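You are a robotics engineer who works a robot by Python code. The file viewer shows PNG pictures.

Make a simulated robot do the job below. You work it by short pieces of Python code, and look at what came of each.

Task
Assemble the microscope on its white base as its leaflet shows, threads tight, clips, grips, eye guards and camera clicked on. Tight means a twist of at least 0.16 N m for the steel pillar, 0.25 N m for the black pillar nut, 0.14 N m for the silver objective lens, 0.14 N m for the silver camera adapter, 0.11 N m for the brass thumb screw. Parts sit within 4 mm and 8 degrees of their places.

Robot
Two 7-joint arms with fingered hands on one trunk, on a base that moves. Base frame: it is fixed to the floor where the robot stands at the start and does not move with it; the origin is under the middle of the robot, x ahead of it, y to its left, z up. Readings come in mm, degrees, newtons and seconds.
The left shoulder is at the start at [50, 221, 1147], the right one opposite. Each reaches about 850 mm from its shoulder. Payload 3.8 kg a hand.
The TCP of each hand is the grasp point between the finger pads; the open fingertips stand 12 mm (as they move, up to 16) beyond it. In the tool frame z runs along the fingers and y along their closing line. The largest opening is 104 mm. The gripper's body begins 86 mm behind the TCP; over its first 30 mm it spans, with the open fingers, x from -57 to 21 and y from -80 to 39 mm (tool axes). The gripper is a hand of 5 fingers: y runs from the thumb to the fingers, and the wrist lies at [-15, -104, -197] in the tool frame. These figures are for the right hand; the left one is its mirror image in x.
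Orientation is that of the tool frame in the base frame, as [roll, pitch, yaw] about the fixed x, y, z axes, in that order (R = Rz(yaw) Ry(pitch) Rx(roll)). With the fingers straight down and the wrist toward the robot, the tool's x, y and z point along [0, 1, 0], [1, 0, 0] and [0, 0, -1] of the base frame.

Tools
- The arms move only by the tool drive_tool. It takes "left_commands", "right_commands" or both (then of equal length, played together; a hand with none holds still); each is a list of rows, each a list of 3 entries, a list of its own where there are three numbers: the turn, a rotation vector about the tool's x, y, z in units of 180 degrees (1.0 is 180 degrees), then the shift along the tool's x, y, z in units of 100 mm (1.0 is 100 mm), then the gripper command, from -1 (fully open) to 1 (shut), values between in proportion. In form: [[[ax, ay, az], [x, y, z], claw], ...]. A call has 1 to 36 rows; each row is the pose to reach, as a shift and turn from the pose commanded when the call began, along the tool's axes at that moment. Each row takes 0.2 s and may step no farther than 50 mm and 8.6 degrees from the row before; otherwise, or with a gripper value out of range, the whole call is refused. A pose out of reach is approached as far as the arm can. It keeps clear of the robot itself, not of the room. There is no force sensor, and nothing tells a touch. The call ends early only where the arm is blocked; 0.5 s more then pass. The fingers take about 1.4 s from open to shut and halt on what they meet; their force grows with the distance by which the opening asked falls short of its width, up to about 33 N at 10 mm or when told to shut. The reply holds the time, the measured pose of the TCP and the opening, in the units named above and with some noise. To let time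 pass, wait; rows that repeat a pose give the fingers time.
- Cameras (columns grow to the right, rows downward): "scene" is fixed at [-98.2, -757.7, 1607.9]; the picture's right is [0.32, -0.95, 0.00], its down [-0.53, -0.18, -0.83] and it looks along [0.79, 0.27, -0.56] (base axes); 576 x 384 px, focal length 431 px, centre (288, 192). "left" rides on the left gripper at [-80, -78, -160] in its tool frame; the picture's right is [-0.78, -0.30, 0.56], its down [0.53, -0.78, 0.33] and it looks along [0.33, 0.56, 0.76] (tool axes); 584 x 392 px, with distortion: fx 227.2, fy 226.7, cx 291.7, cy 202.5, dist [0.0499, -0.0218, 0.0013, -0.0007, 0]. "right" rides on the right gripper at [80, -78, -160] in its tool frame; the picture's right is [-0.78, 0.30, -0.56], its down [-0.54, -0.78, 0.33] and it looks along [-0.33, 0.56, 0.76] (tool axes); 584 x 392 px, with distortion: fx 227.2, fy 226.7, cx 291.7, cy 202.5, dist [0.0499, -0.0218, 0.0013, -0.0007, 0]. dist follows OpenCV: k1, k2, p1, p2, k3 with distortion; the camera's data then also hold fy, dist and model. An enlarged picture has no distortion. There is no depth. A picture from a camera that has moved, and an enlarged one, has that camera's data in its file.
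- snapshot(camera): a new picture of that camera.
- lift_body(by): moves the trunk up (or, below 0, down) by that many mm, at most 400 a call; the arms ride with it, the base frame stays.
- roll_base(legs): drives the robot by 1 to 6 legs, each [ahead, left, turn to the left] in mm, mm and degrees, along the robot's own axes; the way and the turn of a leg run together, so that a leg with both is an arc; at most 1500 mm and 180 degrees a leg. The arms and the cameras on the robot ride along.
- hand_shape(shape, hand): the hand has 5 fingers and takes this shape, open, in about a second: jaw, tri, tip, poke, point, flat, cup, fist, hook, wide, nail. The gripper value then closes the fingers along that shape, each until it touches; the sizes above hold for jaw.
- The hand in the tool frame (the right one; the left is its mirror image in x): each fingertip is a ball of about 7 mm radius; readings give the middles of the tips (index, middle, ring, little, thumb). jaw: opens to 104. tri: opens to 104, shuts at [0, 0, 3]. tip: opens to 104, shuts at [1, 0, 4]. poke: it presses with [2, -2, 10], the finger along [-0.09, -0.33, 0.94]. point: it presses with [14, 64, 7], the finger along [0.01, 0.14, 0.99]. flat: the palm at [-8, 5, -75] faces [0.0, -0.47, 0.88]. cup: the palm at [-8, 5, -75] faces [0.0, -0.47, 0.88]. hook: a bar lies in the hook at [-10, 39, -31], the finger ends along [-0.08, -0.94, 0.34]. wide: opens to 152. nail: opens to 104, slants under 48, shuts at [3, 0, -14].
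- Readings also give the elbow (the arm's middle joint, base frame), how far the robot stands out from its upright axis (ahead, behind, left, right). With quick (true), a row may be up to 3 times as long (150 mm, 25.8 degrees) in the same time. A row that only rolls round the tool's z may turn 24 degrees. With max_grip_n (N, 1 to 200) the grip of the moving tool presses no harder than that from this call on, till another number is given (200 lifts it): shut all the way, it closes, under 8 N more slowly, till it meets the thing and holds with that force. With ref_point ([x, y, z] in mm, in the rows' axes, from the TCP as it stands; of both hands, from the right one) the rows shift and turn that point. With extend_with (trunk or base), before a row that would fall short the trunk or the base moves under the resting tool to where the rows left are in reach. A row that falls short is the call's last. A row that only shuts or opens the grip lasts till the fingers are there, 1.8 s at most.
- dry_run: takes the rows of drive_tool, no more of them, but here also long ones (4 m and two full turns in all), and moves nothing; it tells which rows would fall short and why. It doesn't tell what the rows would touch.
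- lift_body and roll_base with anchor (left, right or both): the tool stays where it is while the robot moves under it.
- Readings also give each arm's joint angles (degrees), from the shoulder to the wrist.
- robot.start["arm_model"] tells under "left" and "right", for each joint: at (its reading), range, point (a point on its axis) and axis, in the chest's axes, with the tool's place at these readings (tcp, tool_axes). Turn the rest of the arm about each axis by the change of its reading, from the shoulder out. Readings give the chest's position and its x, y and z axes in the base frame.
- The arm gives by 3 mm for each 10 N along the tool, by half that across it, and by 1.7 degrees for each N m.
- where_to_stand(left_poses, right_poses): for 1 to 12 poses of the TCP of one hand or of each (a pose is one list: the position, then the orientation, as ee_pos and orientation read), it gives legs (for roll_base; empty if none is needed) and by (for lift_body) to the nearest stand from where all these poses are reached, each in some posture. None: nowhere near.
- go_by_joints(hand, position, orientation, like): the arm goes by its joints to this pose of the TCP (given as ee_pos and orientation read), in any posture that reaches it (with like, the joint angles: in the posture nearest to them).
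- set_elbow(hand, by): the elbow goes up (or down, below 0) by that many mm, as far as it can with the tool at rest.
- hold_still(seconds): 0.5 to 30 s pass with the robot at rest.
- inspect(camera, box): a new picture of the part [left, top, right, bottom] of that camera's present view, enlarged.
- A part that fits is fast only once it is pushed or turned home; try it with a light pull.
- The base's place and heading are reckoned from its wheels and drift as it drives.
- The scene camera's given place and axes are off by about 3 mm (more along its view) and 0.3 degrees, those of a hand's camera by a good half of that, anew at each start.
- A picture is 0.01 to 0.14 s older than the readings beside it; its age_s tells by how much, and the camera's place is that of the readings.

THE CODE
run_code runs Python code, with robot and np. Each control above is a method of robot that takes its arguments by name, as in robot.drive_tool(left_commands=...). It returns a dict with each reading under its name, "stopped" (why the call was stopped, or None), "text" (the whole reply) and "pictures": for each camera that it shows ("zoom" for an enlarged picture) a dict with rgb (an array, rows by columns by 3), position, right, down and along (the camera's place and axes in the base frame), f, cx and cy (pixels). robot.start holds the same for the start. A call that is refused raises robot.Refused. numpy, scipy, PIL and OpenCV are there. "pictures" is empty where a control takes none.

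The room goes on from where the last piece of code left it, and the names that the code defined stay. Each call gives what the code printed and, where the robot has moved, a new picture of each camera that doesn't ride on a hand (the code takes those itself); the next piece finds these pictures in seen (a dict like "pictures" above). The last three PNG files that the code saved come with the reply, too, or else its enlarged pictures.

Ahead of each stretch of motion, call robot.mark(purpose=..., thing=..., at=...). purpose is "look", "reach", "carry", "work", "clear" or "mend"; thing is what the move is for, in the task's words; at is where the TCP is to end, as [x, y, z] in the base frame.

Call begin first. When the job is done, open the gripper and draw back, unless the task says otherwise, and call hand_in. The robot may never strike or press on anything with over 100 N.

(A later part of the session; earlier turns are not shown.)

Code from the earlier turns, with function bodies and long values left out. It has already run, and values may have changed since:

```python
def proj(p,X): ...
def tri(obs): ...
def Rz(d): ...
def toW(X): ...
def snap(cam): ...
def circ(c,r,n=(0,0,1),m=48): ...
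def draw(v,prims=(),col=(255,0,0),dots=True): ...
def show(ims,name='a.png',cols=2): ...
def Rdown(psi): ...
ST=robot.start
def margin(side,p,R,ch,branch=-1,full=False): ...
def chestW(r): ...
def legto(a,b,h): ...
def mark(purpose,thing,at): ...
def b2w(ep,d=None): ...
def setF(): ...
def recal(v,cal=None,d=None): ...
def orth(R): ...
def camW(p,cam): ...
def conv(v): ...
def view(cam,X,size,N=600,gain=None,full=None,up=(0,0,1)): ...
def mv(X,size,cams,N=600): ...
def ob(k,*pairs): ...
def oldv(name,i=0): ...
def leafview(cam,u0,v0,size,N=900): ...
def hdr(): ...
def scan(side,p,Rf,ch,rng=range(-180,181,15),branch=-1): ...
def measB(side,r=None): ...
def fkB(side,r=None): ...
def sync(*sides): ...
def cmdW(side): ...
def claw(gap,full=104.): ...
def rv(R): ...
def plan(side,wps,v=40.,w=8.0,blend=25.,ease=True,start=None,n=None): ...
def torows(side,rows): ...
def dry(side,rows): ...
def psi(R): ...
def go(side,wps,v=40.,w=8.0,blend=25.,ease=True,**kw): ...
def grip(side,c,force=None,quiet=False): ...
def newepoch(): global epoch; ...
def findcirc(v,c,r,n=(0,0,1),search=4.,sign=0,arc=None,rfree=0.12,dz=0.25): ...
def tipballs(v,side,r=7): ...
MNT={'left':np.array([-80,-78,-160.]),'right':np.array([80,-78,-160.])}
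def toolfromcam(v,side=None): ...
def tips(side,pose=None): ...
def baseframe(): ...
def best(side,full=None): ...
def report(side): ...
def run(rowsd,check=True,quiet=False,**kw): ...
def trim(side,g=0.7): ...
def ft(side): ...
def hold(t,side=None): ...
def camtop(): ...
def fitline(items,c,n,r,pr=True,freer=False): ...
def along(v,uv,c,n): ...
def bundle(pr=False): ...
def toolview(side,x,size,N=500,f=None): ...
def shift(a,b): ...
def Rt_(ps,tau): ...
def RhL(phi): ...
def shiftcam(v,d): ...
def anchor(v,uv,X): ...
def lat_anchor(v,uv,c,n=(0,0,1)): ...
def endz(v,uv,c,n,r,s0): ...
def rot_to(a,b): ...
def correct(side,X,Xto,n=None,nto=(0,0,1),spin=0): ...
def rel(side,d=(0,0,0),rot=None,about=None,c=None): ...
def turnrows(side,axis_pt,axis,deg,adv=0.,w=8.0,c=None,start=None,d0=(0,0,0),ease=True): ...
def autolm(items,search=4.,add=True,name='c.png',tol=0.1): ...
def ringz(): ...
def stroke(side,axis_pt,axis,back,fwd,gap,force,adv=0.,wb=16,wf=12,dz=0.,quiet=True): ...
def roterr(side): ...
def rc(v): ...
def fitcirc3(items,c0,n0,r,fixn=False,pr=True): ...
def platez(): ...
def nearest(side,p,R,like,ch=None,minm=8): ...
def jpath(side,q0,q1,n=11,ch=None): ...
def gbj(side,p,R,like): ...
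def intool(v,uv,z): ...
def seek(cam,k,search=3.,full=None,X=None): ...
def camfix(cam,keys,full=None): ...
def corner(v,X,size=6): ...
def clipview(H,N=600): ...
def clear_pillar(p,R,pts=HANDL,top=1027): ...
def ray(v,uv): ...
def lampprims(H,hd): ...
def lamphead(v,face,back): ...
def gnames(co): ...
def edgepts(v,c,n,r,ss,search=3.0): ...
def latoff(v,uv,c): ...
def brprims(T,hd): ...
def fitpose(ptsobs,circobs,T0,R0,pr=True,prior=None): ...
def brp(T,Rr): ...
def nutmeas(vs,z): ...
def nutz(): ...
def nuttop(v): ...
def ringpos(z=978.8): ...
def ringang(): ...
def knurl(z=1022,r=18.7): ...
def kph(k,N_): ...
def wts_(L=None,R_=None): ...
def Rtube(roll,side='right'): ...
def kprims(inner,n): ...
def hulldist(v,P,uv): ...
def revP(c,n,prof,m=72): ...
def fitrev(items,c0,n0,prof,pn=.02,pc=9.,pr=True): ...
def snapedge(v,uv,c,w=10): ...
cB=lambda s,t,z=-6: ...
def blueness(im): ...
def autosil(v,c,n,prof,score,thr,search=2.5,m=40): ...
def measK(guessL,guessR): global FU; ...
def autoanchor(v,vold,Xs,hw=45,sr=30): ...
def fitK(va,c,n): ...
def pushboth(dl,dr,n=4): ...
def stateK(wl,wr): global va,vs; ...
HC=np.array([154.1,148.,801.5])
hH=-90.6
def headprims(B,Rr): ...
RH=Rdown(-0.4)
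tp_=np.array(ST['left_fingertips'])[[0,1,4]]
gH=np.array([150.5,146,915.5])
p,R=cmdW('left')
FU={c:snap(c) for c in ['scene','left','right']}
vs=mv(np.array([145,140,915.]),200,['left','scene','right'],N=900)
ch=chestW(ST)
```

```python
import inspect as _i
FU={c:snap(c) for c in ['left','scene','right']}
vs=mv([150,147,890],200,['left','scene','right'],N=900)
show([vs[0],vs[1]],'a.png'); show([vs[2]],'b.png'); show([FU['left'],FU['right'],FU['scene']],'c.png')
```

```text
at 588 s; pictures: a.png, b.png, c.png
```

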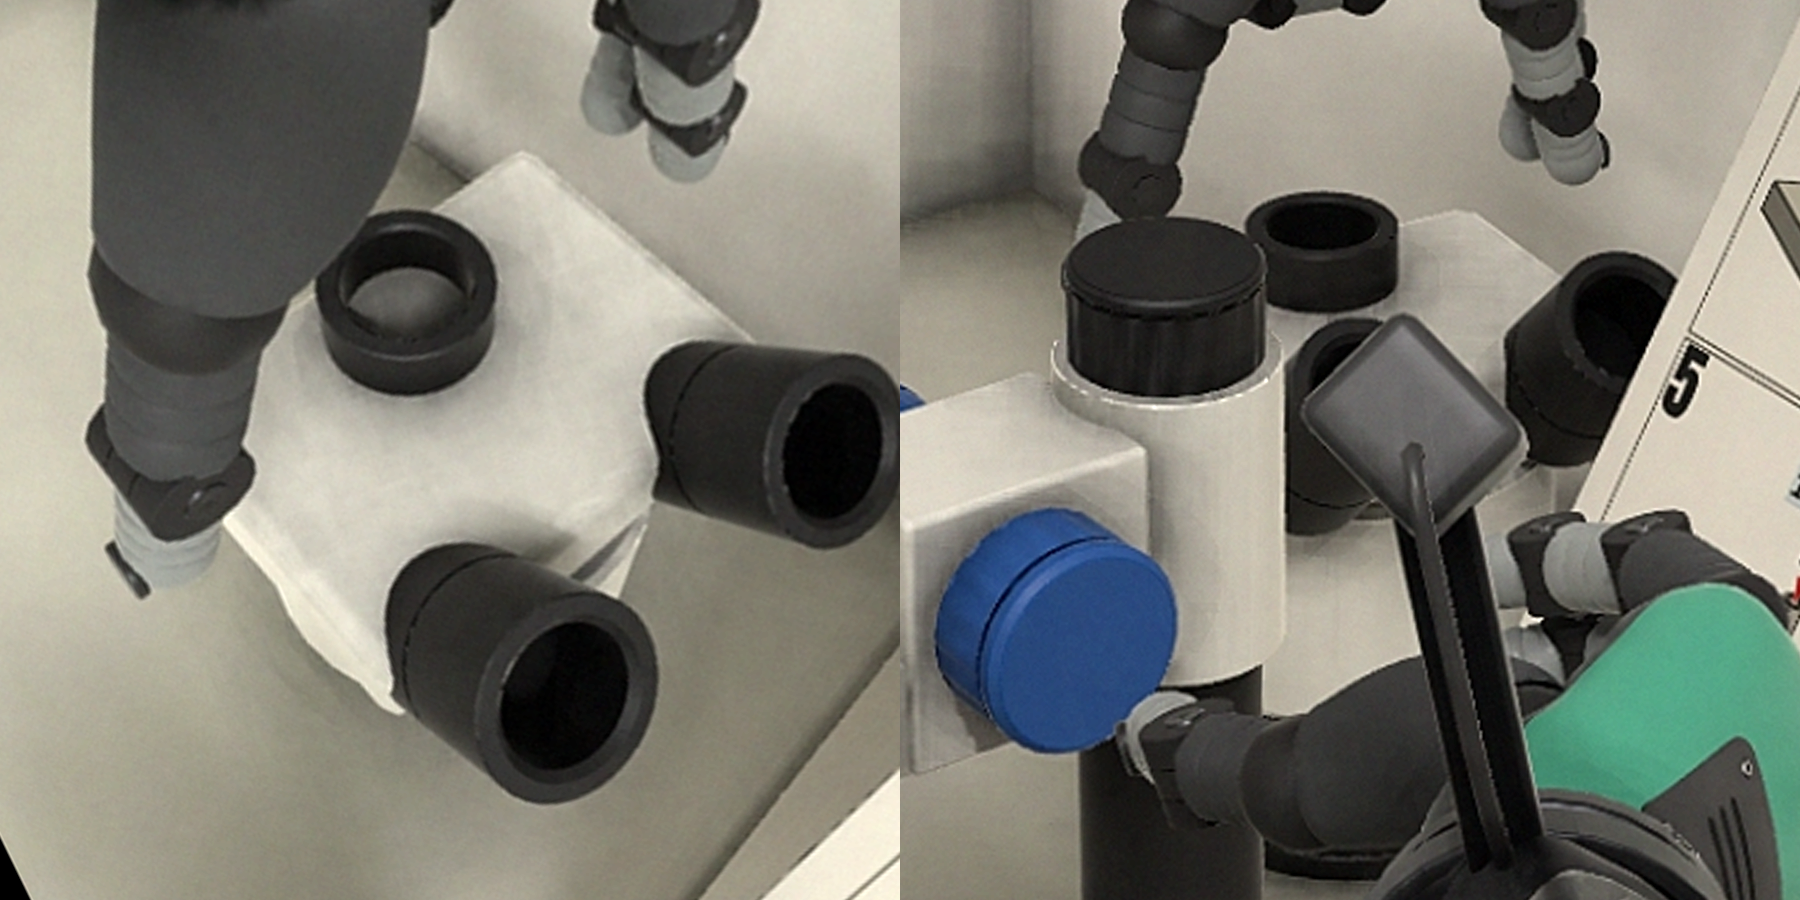

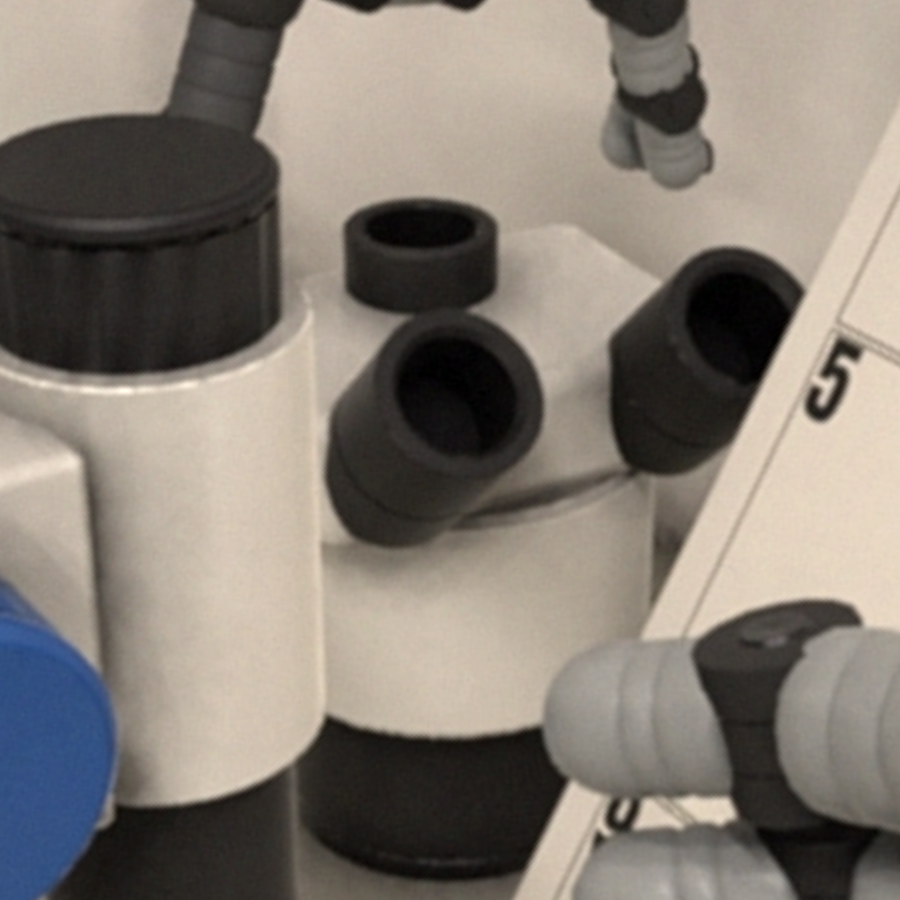

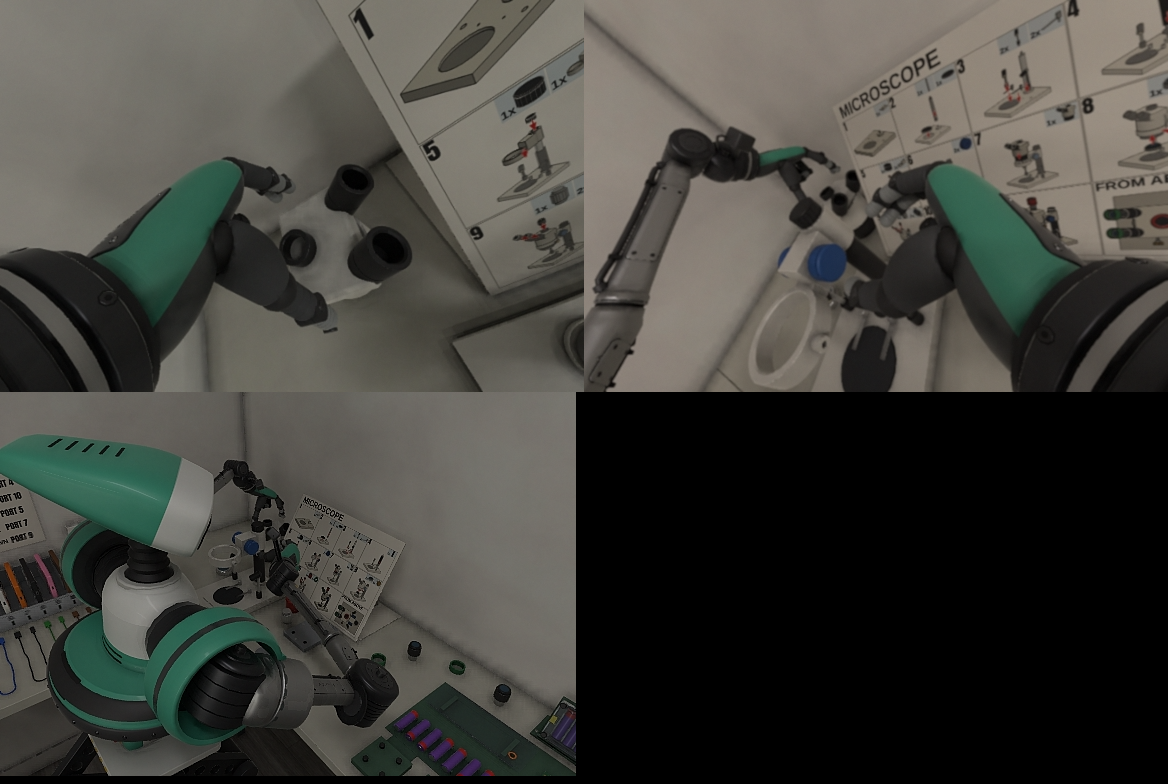

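```python
nT=[.7071,0,.7071]; cP=[-13.3,0,138.5]; cA=[63,-31,141]; cB_=[63,31,141]
co=[]
for uv in [(340,290),(474,285),(405,232),(410,340)]: co.append((vs[0],uv,cP,12.2,[0,0,1]))
for uv in [(499,700),(628,675),(570,621),(555,771)]: co.append((vs[0],uv,cA,11.8,nT))
for uv in [(783,462),(882,445),(838,383),(825,519)]: co.append((vs[0],uv,cB_,11.8,nT))
for uv in [(363,227),(476,227),(420,207),(420,247)]: co.append((vs[2],uv,cP,12.2,[0,0,1]))
for uv in [(395,385),(516,410),(450,335),(460,456)]: co.append((vs[2],uv,cA,11.8,nT))
for uv in [(688,315),(735,272),(745,383)]: co.append((vs[2],uv,cB_,11.8,nT))
for uv in [(362,221),(481,221),(420,201),(420,245)]: co.append((vs[1],uv,cP,12.2,[0,0,1]))
for uv in [(674,315),(725,273)]: co.append((vs[1],uv,cB_,11.8,nT))
TH_,RH_=fitpose([],co,np.array([150,147,801.5]),Rz(-95),prior=[9,9,.5,.002,.002,1])
show([draw(v,headprims(TH_,RH_)) for v in vs[:2]],'a.png'); show([draw(vs[2],headprims(TH_,RH_))],'b.png')
print(np.array(ST['left_fingertips']))
```

```text
T [149.58 146.14 801.2 ] u [-0.1  -0.99 -0.  ] n [-0. -0.  1.] hd -96.0 res [-0.1 -0.6 -0.3  0.2 -0.4  0.3  0.  -0.5  0.6 -0.1 -1.3  1.4 -0.7  0.4  1.  -0.2 -1.1 -0.1  2.5 -3.   0.6  2.2 -2.2 -1.2 -1.3 -0.6  1.6  0.9  0.  -0.  -0.1
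 -0.6  0.3 -0.1 -0. ]
[[ -9.2  55.9   3.9]
 [  7.9  56.6   3.4]
 [ 24.9  -6.4 -58. ]
 [ 36.8  -7.  -64.5]
 [  0.2 -55.8   3.1]]
at 588 s; pictures: a.png, b.png
```

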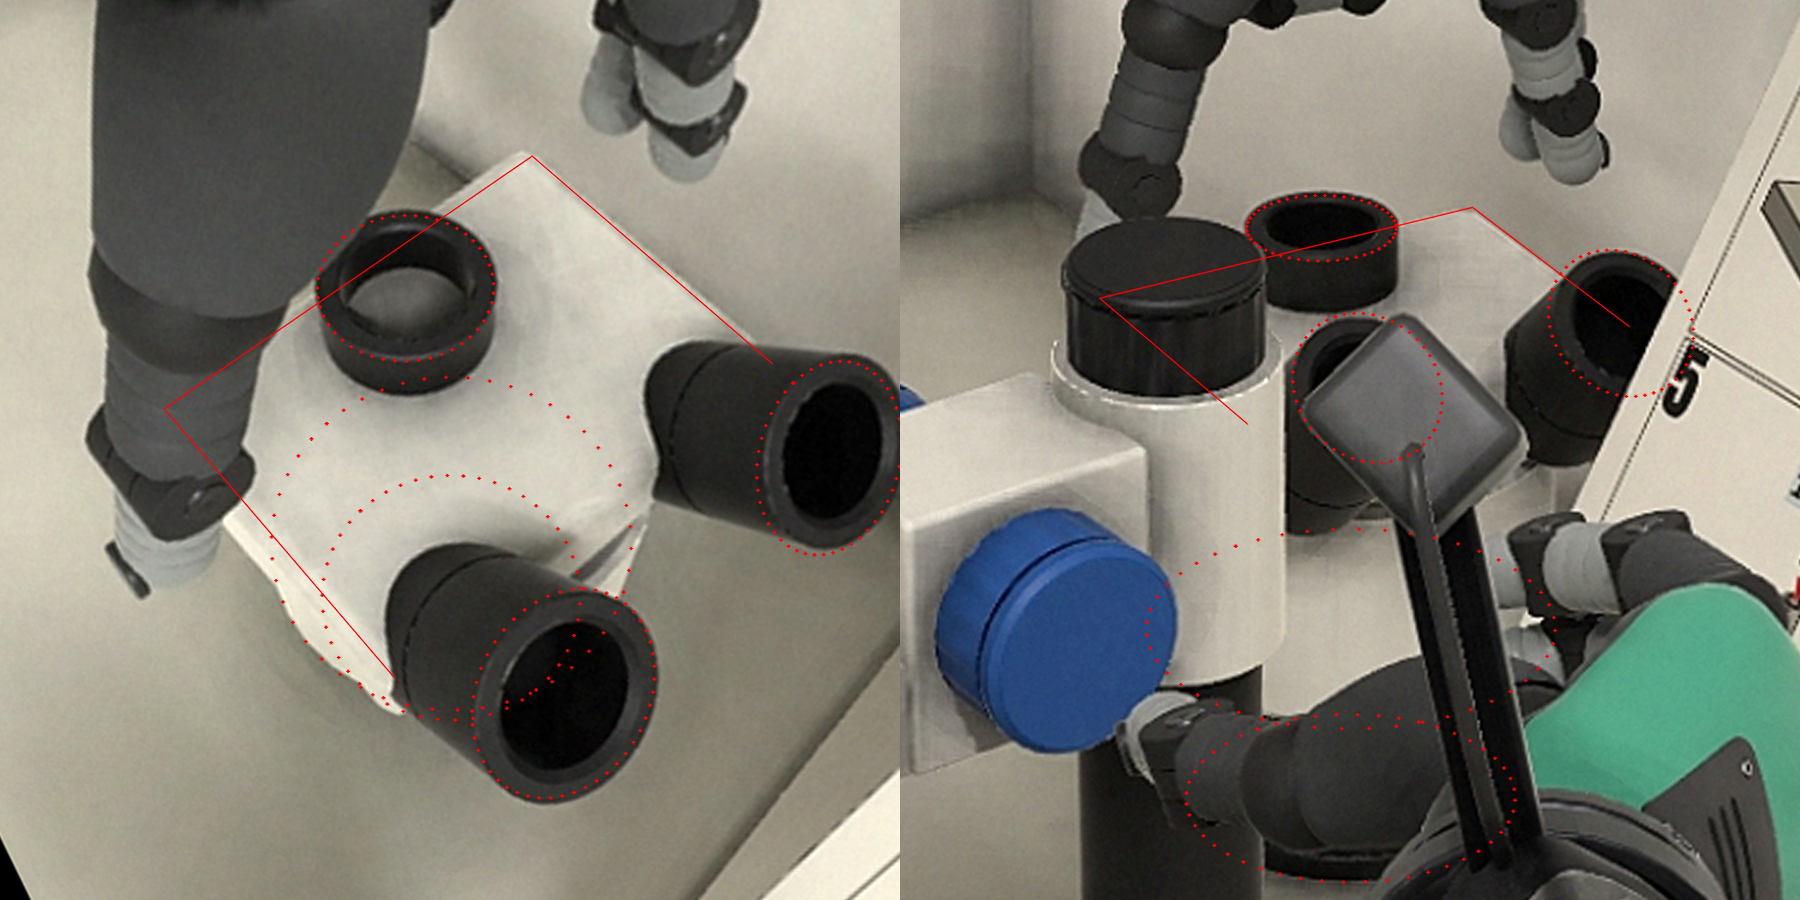

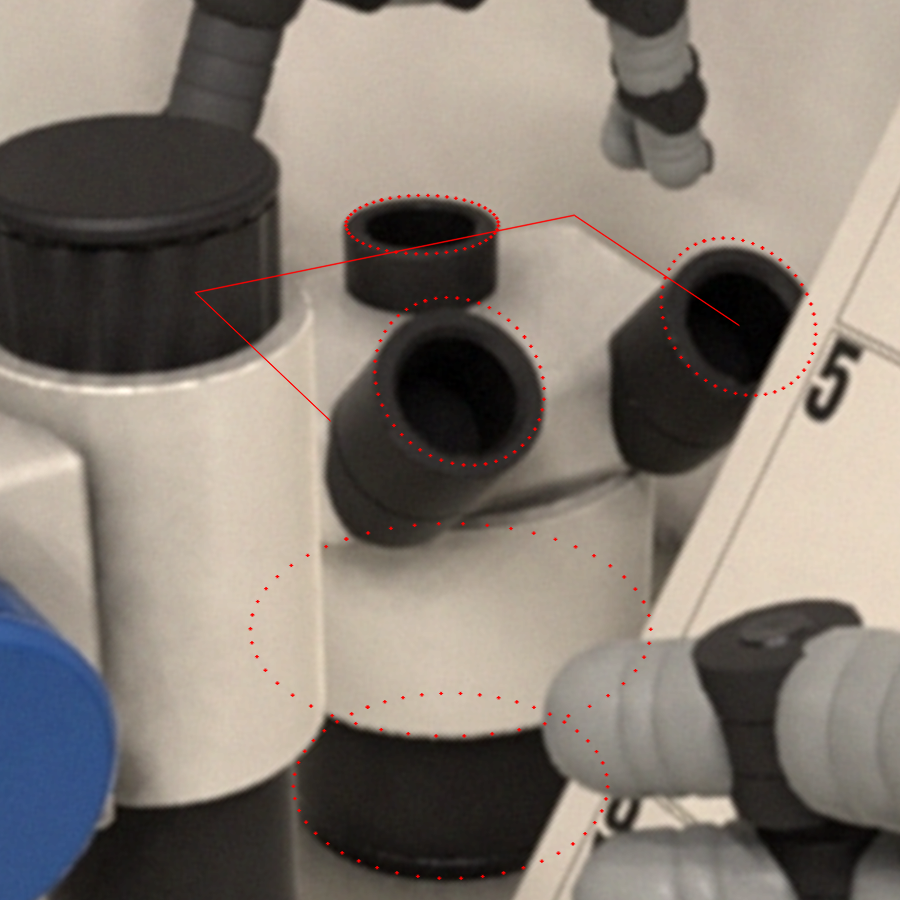

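```python
HC=np.array([149.6,146.1,801.5]); hH=-96.0
RgH=Rt_(hH+180,8); pgH=HC+Rz(hH)@[5.75,1.3,122]
rows=plan('left',[([144,145,976],Rt_(8,1),None),([pgH[0],pgH[1],976],Rt_(80,8),claw(84)),([pgH[0],pgH[1],962],RgH,claw(84))],v=30,w=8,blend=8)
print(len(rows),dry('left',rows))
cor=np.array([210,38,1067.])
for p,R,c in rows+[(pgH,RgH,0)]:
    cam=p+R@MNT['left']; print(p.round(),round(psi(R)),cam.round(),np.linalg.norm(cam-cor).round(), (p+R@[15,-104,-197]).round())
print(margin('left',pgH,RgH,chestW(ST),full=True)); print(margin('left',np.array([-117.5,4.4,1056.5]),Rt_(0,8),chestW(ST),full=True),margin('left',np.array([-117.5,4.4,1115]),Rt_(0,8),chestW(ST),full=True))
pr,Rr_=cmdW('right'); print('right cam',pr+Rr_@MNT['right'],'wrist',pr+Rr_@[-15,-104,-197], toW(ST['left_elbow']))
```

```text
13 every row is in reach
left fingertips at the last pose, as now bent (base frame): [[1223.0, -225.0, 960.0], [1210.0, -213.0, 956.0], [1149.0, -248.0, 1014.0], [1139.0, -241.0, 1018.0], [1140.0, -310.0, 960.0]]
[143. 146. 961.] 2 [  68.   64. 1121.] 155.0 [  38.  158. 1158.]
[145. 145. 974.] 8 [  79.   57. 1135.] 149.0 [  39.  148. 1171.]
[145. 144. 975.] 16 [  89.   50. 1137.] 140.0 [  38.  135. 1171.]
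[145. 144. 975.] 23 [ 101.   45. 1138.] 130.0 [  38.  123. 1170.]
[146. 143. 976.] 31 [ 113.   41. 1139.] 121.0 [  41.  111. 1170.]
[147. 143. 976.] 38 [ 125.   39. 1140.] 112.0 [  44.   99. 1169.]
[147. 143. 976.] 45 [ 138.   38. 1140.] 103.0 [  50.   87. 1169.]
[148. 142. 976.] 53 [ 150.   38. 1141.] 95.0 [  56.   76. 1169.]
[148. 142. 976.] 60 [ 163.   41. 1142.] 89.0 [  64.   67. 1168.]
[149. 141. 975.] 68 [ 174.   45. 1143.] 84.0 [  73.   58. 1168.]
[149. 141. 975.] 75 [ 185.   50. 1144.] 81.0 [  83.   50. 1168.]
[150. 140. 970.] 82 [ 195.   55. 1140.] 76.0 [  93.   43. 1163.]
[150. 140. 962.] 84 [ 199.   57. 1132.] 68.0 [  97.   41. 1155.]
[150. 140. 924.] 84 [ 199.   57. 1093.] 34.0 [  97.   41. 1116.]
(np.float64(38.486011521552214), array([ 103.2 ,   45.  , -108.07,   53.93,   63.29,  -76.51,  100.81]), array([-228.67,   47.69, 1163.51]))
(np.float64(13.177878428903), array([  3.71,  59.05,  40.71, 130.82,  76.19, -98.78,  23.34]), array([-443.62,  117.45, 1016.7 ])) (np.float64(18.15487819837483), array([ -0.79,  73.52,  48.63, 125.85,  88.12, -95.13,  27.82]), array([-446.73,  143.35, 1087.83]))
right cam [-112.5  -248.09 1138.07] wrist [-137.33 -312.58 1058.73] [-263.7    68.83 1069.3 ]
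at 588 s; pictures: scene
```

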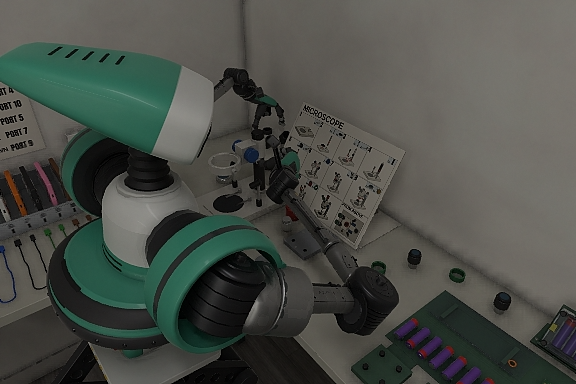

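```python
mark('mend','head',pgH)
run({'left':rows})
FU={c:snap(c) for c in ['left','scene','right']}
vs=mv([150,135,935],170,['left','scene','right'],N=800)
show([draw(v,headprims(HC,Rz(hH))) for v in vs]+[view('scene',[190,45,1090],260,N=800,full=FU['scene'])],'a.png'); print(ft('left'), toW(ST['left_elbow']))
```

```text
left t=591.5 cmd [150.29 140.25 962.  ] psi 84.0 | read [ 2.94  0.97 -1.  ] cam [ 3.55  1.52 -0.46] fk [3.07 0.18 0.2 ] rot [-0.05  0.26 -0.23] gap 85.5 q [73.8, 34.7, -32.2, 52.6, 10.2, -94.3, 78.3] [' [120.0, -20.0]']
[ -9.7  49.3   4.4   8.   49.2   3.8  24.8  -5.9 -55.5   0.  -50.1   3.4] [-215.57   15.2  1072.2 ]
at 591 s; pictures: scene, a.png
```

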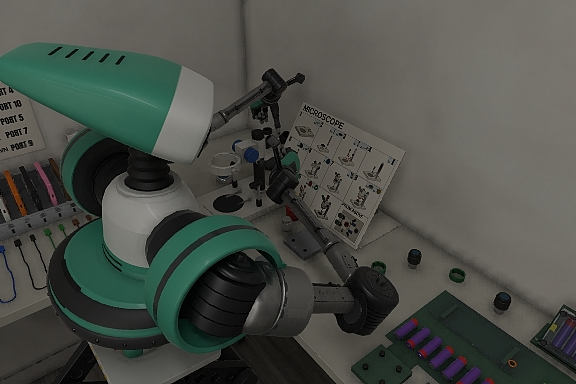

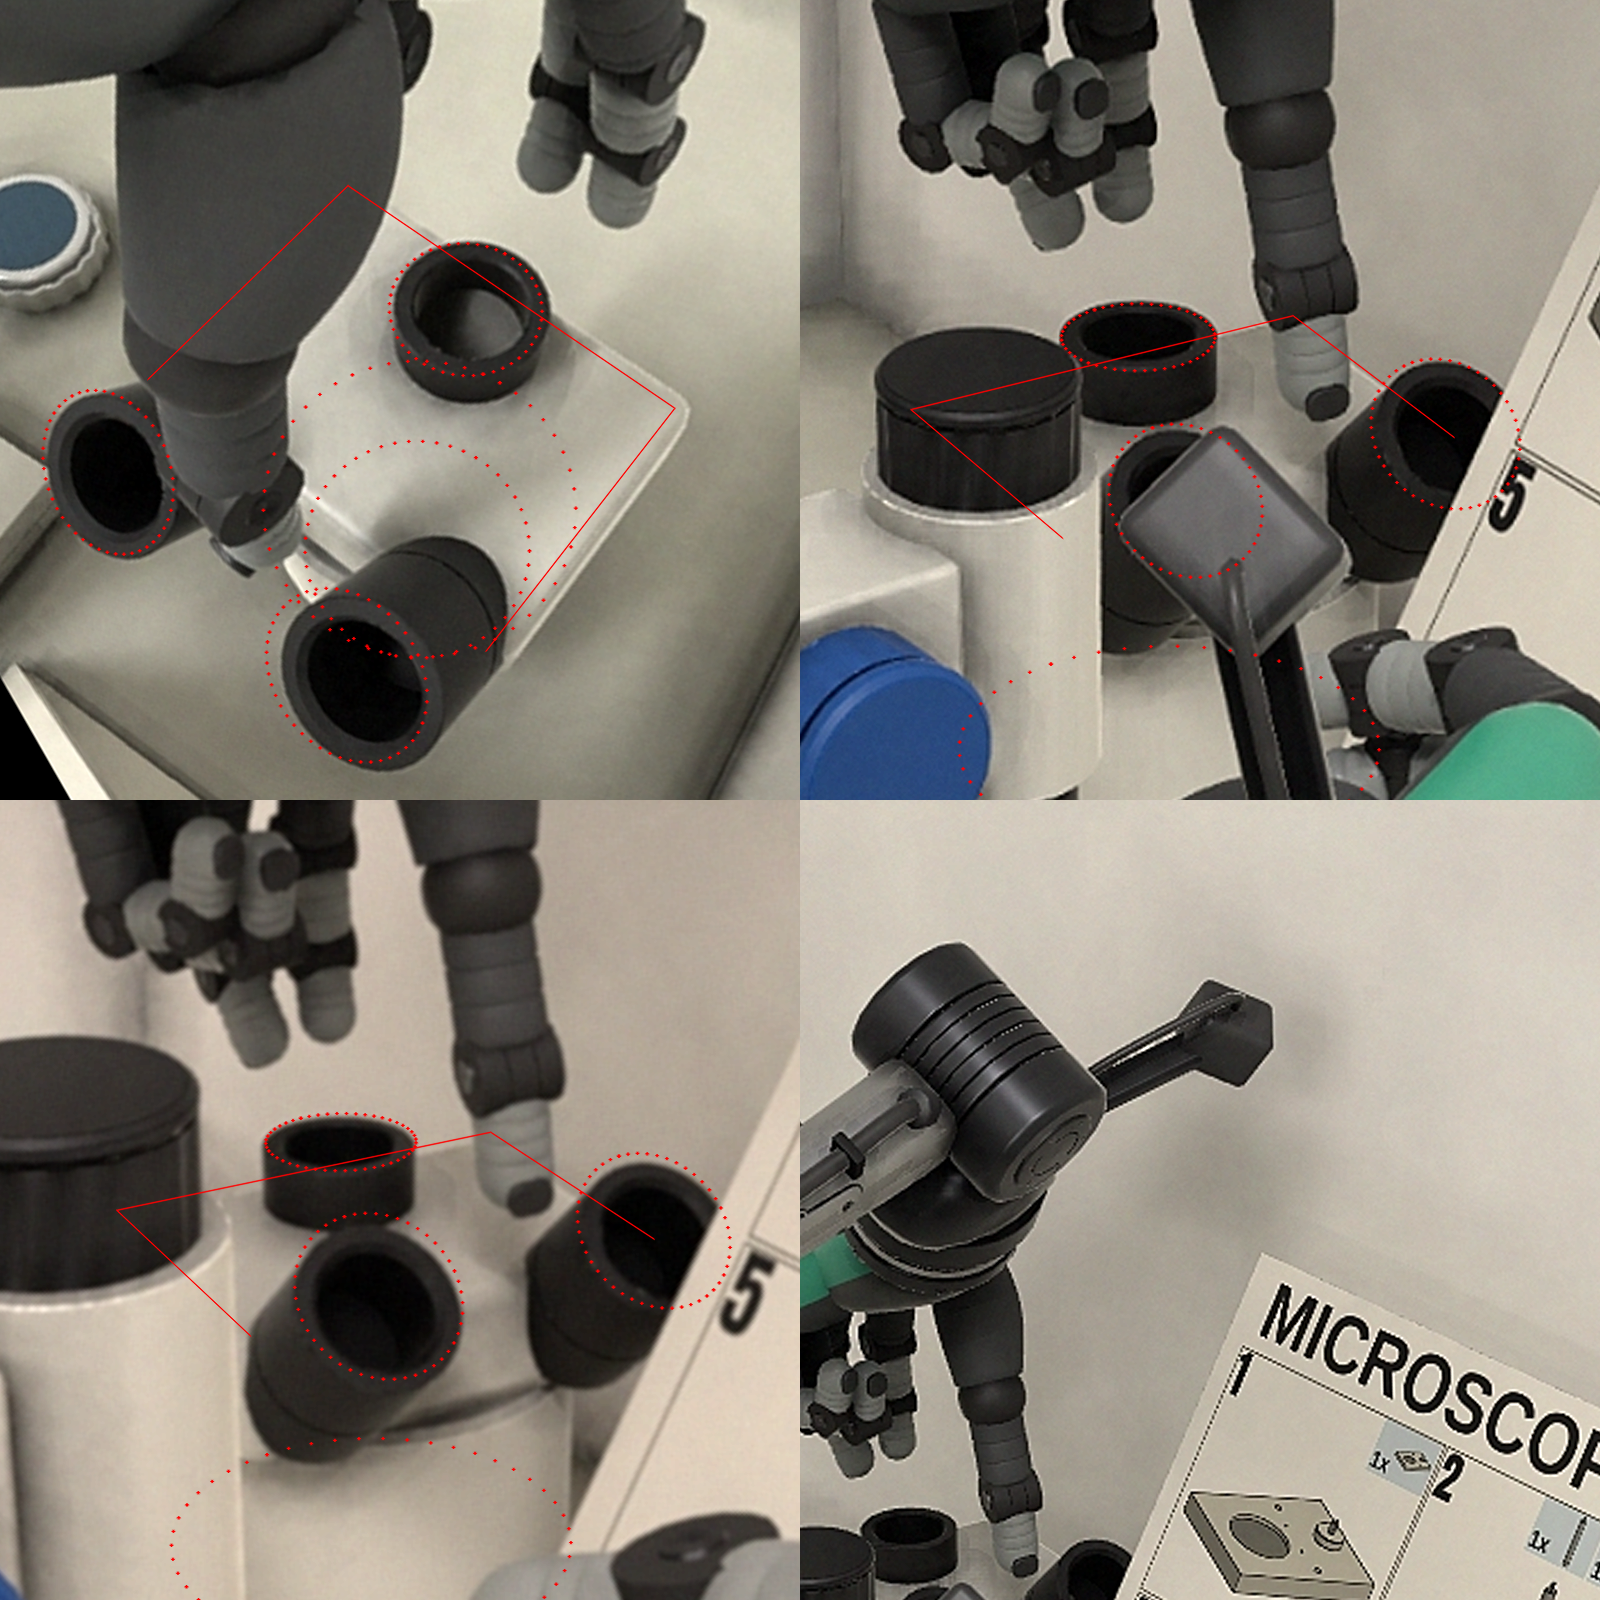

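```python
Rh=Rz(hH)
def fitshift(v,items):
    T,_=fitpose([],[(v,u,c,r,n) for u,c,r,n in items],HC,Rh,prior=[3,3,3,1e-4,1e-4,1e-4]); return shiftcam(v,HC-T)
L_=[((414,305),cP,12.2,[0,0,1]),((531,310),cP,12.2,[0,0,1]),((470,260),cP,12.2,[0,0,1]),((470,363),cP,12.2,[0,0,1])]+[(u,cA,11.8,nT) for u in [(70,465),(162,485),(105,418),(125,533)]]+[(u,cB_,11.8,nT) for u in [(304,670),(421,690),(355,620),(370,742)]]
vl=fitshift(vs[0],L_)
vr=fitshift(vs[2],[(u,cP,12.2,[0,0,1]) for u in [(283,344),(394,344),(340,327),(340,363)]]+[(u,cA,11.8,nT) for u in [(315,495),(435,520),(365,452),(380,571)]]+[(u,cB_,11.8,nT) for u in [(603,425),(648,386),(660,497)]])
vsn=fitshift(vs[1],[(u,cP,12.2,[0,0,1]) for u in [(279,334),(398,334),(338,312),(338,357)]]+[(u,cB_,11.8,nT) for u in [(594,425),(645,384)]])
p,R=best('left'); tt=p+R@np.array(ST['left_fingertips'][4]); print('thumb by pose',Rh.T@(tt-HC), 'by left cam', Rh.T@(toolfromcam(vs[0])[0]+vl['position']-vs[0]['position']+R@np.array(ST['left_fingertips'][4])-HC))
X,rs=tri([(vl,(266,538)),(vr,(517,382)),(vsn,(516,388))]); print(Rh.T@(X-HC),rs)
X,rs=tri([(vl,(617,198)),(vr,(327,215)),(vsn,(326,195))]); print('index',Rh.T@(X-HC),rs)
X,rs=tri([(vl,(547,165)),(vr,(259,240)),(vsn,(255,222))]); print('middle',Rh.T@(X-HC),rs)
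```

```text
T [151.71 146.59 801.73] u [-0.1  -0.99  0.  ] n [0. 0. 1.] hd -96.0 res [-1.1  0.2 -0.5 -0.7 -0.   0.2  0.   0.2  0.9 -1.4  0.1 -0.2  0.7  0.2  0.1 -0.   0.   0. ]
T [147.69 144.19 800.56] u [-0.1  -0.99 -0.  ] n [-0. -0.  1.] hd -96.0 res [-0.4 -0.3 -0.4  1.9 -0.4  0.2  0.8 -1.   0.8  0.1 -0.4 -0.6 -0.6 -0.3  0.  -0.  -0. ]
T [149.68 146.06 801.72] u [-0.1  -0.99 -0.  ] n [ 0. -0.  1.] hd -96.0 res [-0.6 -0.6  0.1  0.8  0.1  0.8  0.  -0.   0.1  0.   0.  -0. ]
thumb by pose [ 54.19   4.66 156.62] by left cam [ 54.69   2.89 156.51]
[ 55.31   4.27 155.17] [0.66 0.88 0.61]
index [-42.37  12.47 158.11] [0.33 0.54 0.86]
middle [-42.48  -4.74 155.17] [0.09 0.38 0.45]
at 591 s; pictures: none, as the robot has not moved
```

```python
p0,R0_=cmdW('left'); d=Rh@[-.3,-2.8,0]
go('left',[(p0+d+[0,0,-8],None,None),(p0+d+[0,0,-38.5],None,claw(82))],v=12,blend=4)
FU={c:snap(c) for c in ['left','scene','right']}
vs=mv([150,135,925],150,['left','scene','right'],N=800)
show([draw(v,headprims(HC,Rz(hH))) for v in vs]+[view('scene',[190,45,1080],200,N=800,full=FU['scene'])],'a.png'); print(ft('left'), toW(ST['left_elbow']))
```

```text
left t=592.8 cmd [147.54 140.84 923.5 ] psi 84.0 | read [ 2.61 -2.39 -0.5 ] cam [ 3.29 -1.65 -1.93] fk [ 3.46 -1.91  0.43] rot [-0.08  0.24 -0.29] gap 84.2 q [69.9, 35.7, -33.9, 53.7, 12.0, -91.4, 81.4] [' [120.0, -20.0]']
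[ -9.1  48.4   4.1   8.6  47.5   4.1  24.8  -5.9 -55.5   0.  -50.1   3.4] [-224.27   18.9  1054.  ]
at 593 s; pictures: scene, a.png
```

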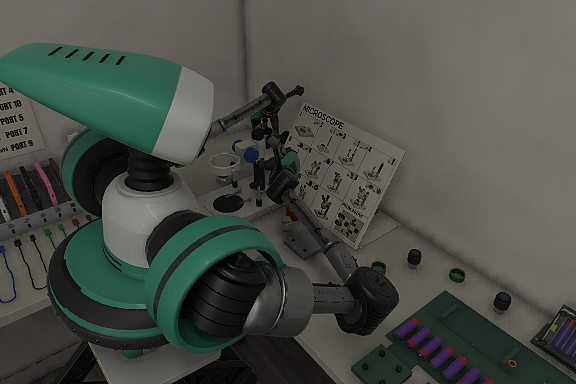

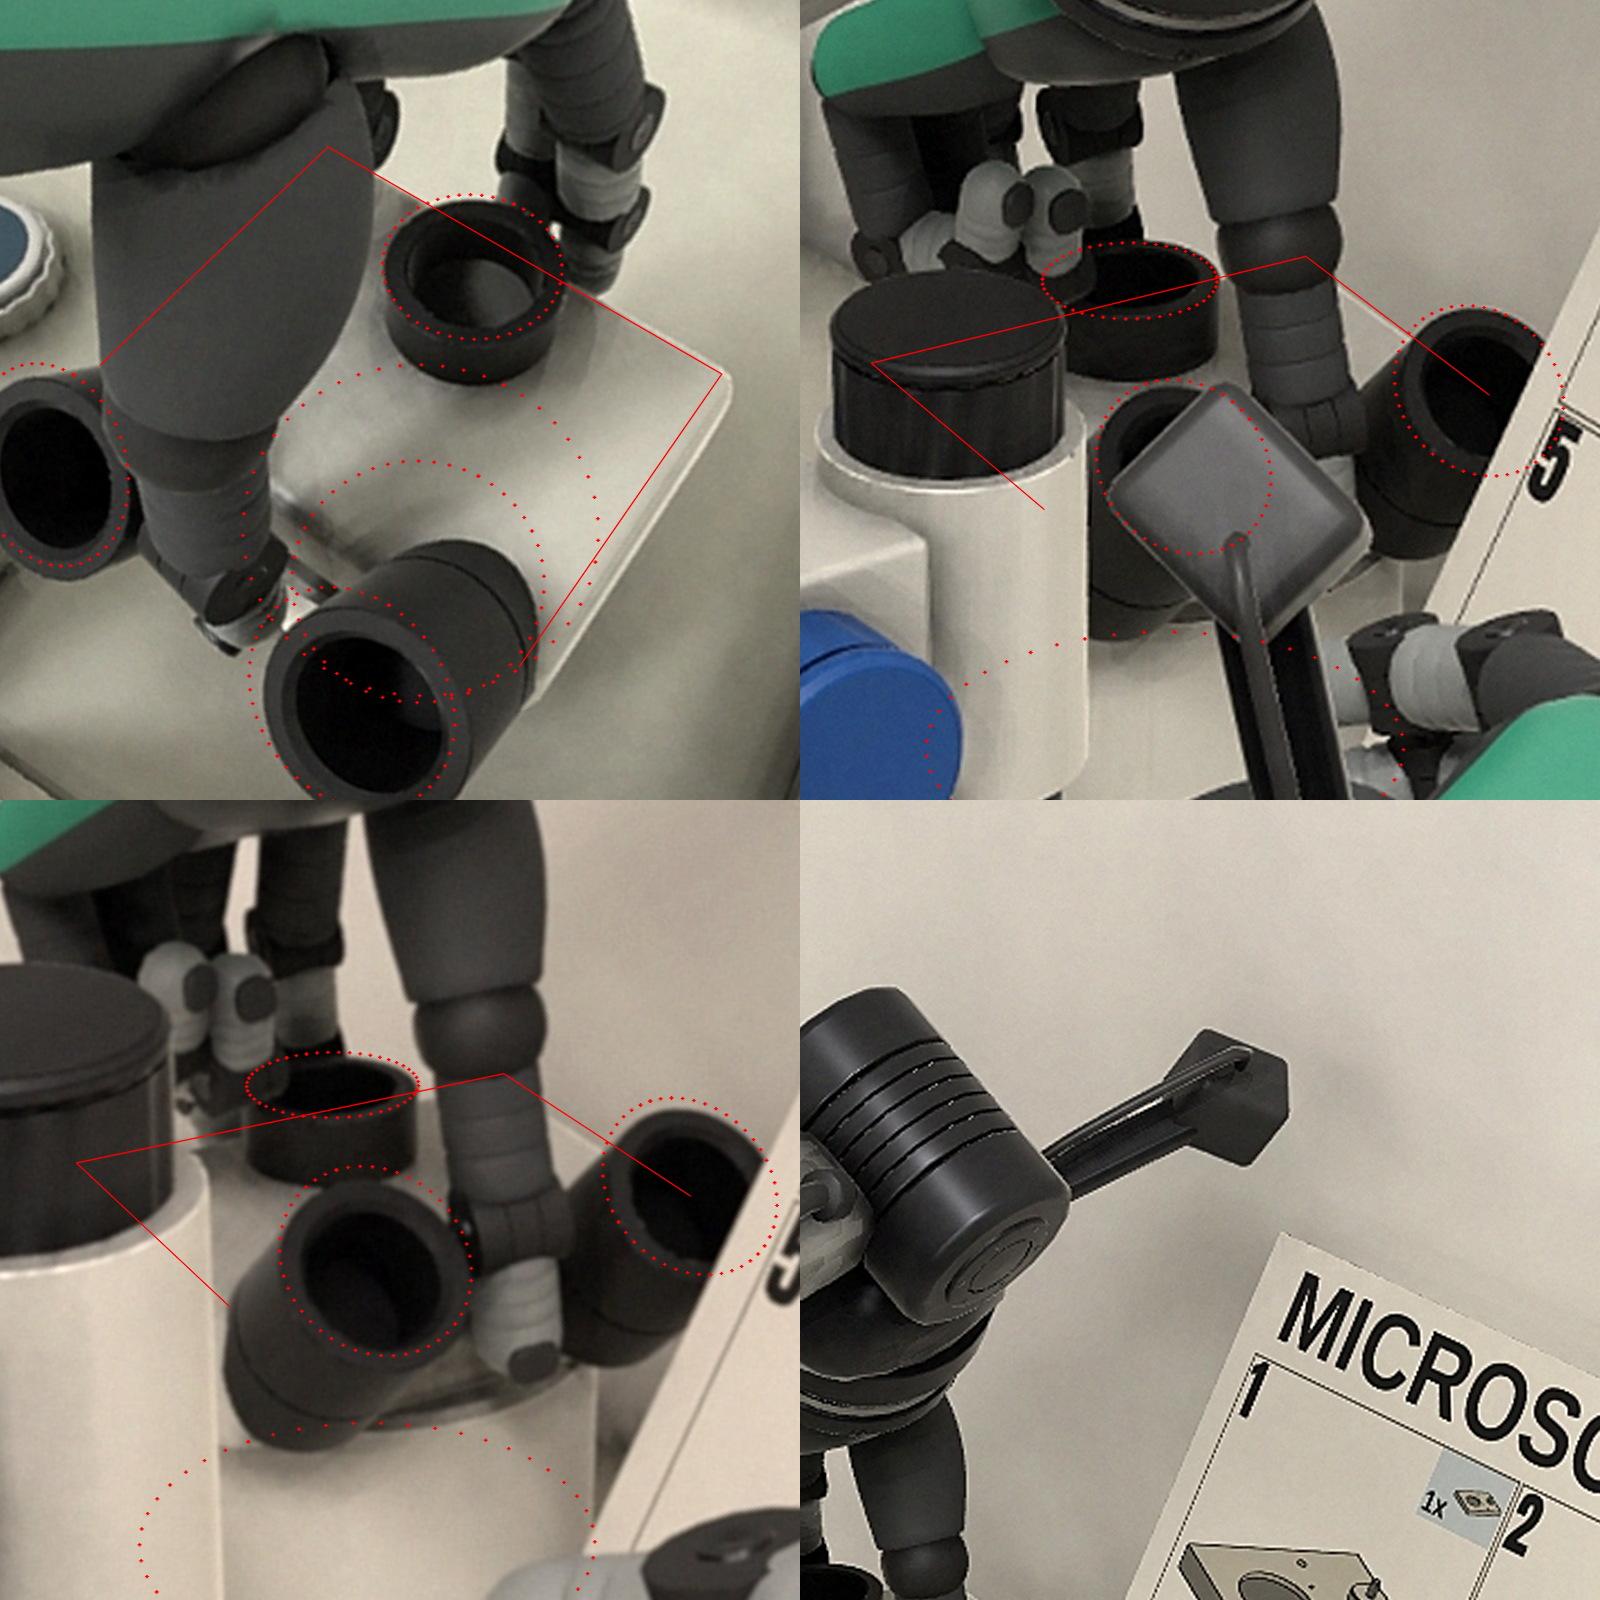

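```python
p0,R0_=cmdW('left'); p1=p0+Rh@[-3,0,0]
run({'left':[(p1,R0_,claw(80)),(p1,R0_,1.0)]},max_grip_n=24); print(ft('left'))
hold(1.0); print(ft('left'),ST['left_finger_gap'])
FU={c:snap(c) for c in ['left','scene','right']}
vs=mv([150,135,925],150,['left','scene','right'],N=800)
show([draw(v,headprims(HC,Rz(hH))) for v in vs],'a.png')
```

```text
left t=595.3 cmd [147.85 143.82 923.5 ] psi 84.0 | read [ 3.19 -0.93 -0.5 ] cam [ 2.54 -2.03 -1.92] fk [ 3.42 -0.71 -0.53] rot [-0.07  0.23 -0.27] gap 63.6 q [70.0, 35.8, -33.8, 53.4, 12.0, -91.1, 81.2] [' [120.0, -20.0]']
[ -8.9  40.8   3.9   9.8  40.6   3.9  25.4  -6.  -64.    0.7 -42.1   3.1]
[ -8.9  40.8   3.9   9.8  40.6   3.9  24.7  -4.4 -66.6   0.7 -42.1   3.1] 63.6
at 596 s; pictures: scene, a.png
```

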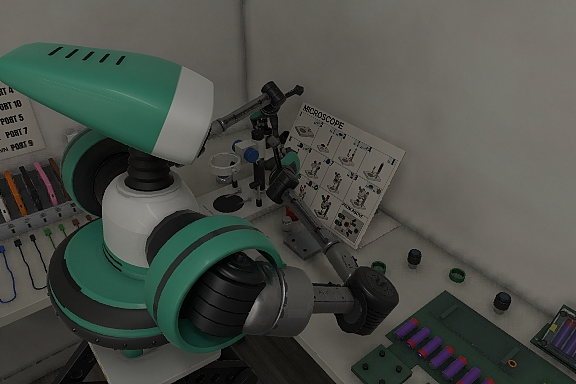

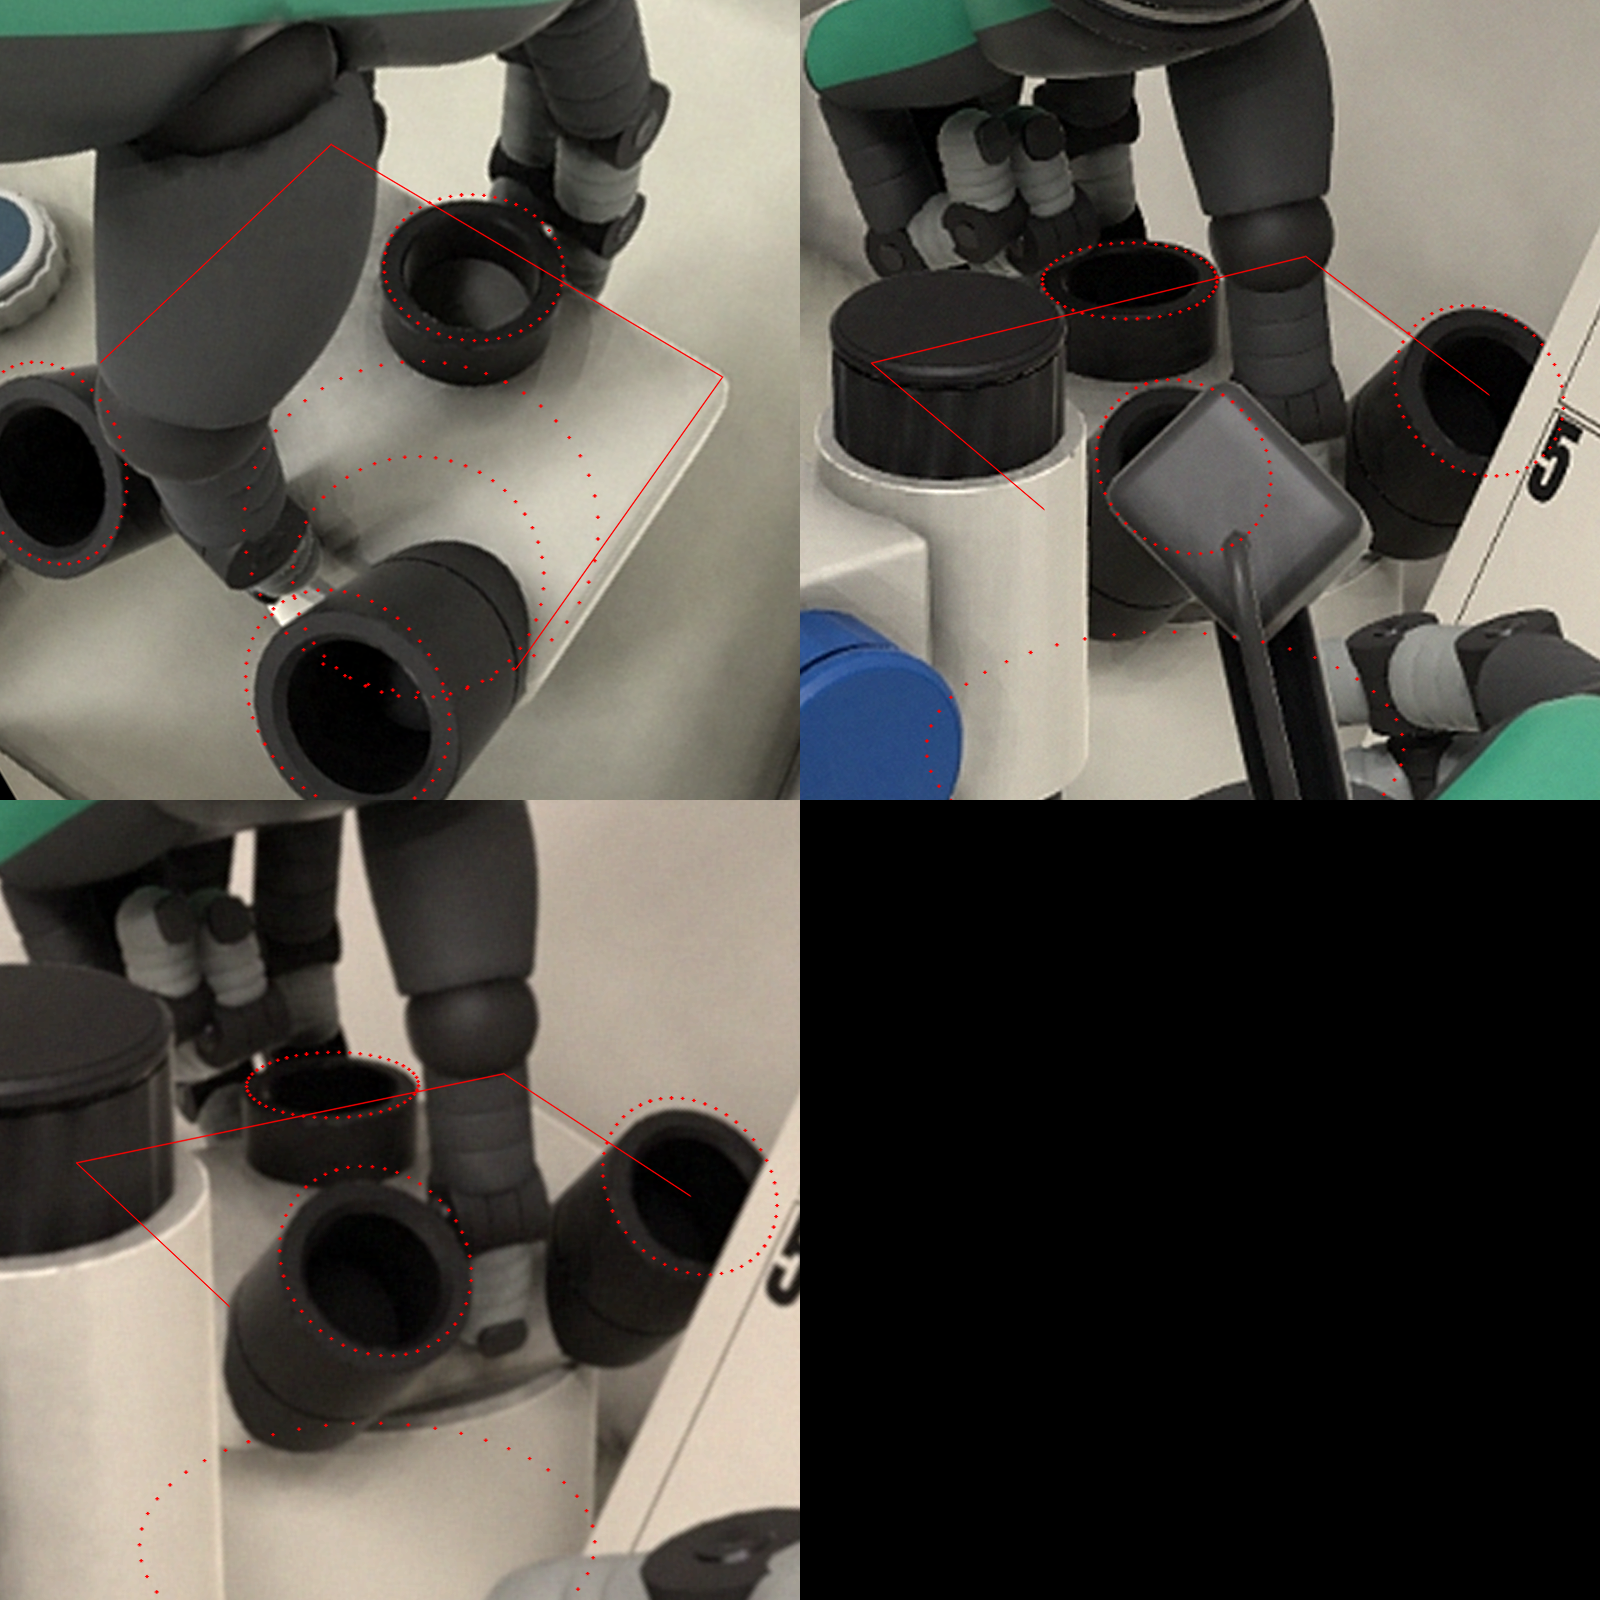

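```python
mark('carry','head',[-117.5,4.4,1056.5])
p0,R0_=cmdW('left'); vpre=vs[0]
go('left',[(p0+[0,0,20],None,None)],v=7); print(ft('left'))
FU={c:snap(c) for c in ['left','scene','right']}
vs=mv([150,135,945],150,['left','scene','right'],N=800)
show([draw(v,headprims(HC+[0,0,20],Rz(hH))) for v in vs]+[draw(view('right',[150,146,840],150,N=800,full=FU['right']),headprims(HC+[0,0,20],Rz(hH)))],'a.png')
```

```text
left t=598.4 cmd [147.85 143.82 943.5 ] psi 84.0 | read [ 2.55 -1.96  0.4 ] cam [ 2.28 -1.72 -0.61] fk [ 1.54 -0.74  0.06] rot [-0.21  0.27 -0.28] gap 63.3 q [71.6, 36.2, -33.3, 54.5, 12.0, -93.5, 79.8] [' [120.0, -20.0]']
[ -8.9  40.8   3.9   9.8  40.6   3.9  24.7  -4.4 -66.6   0.7 -42.1   3.1]
at 598 s; pictures: scene, a.png
```

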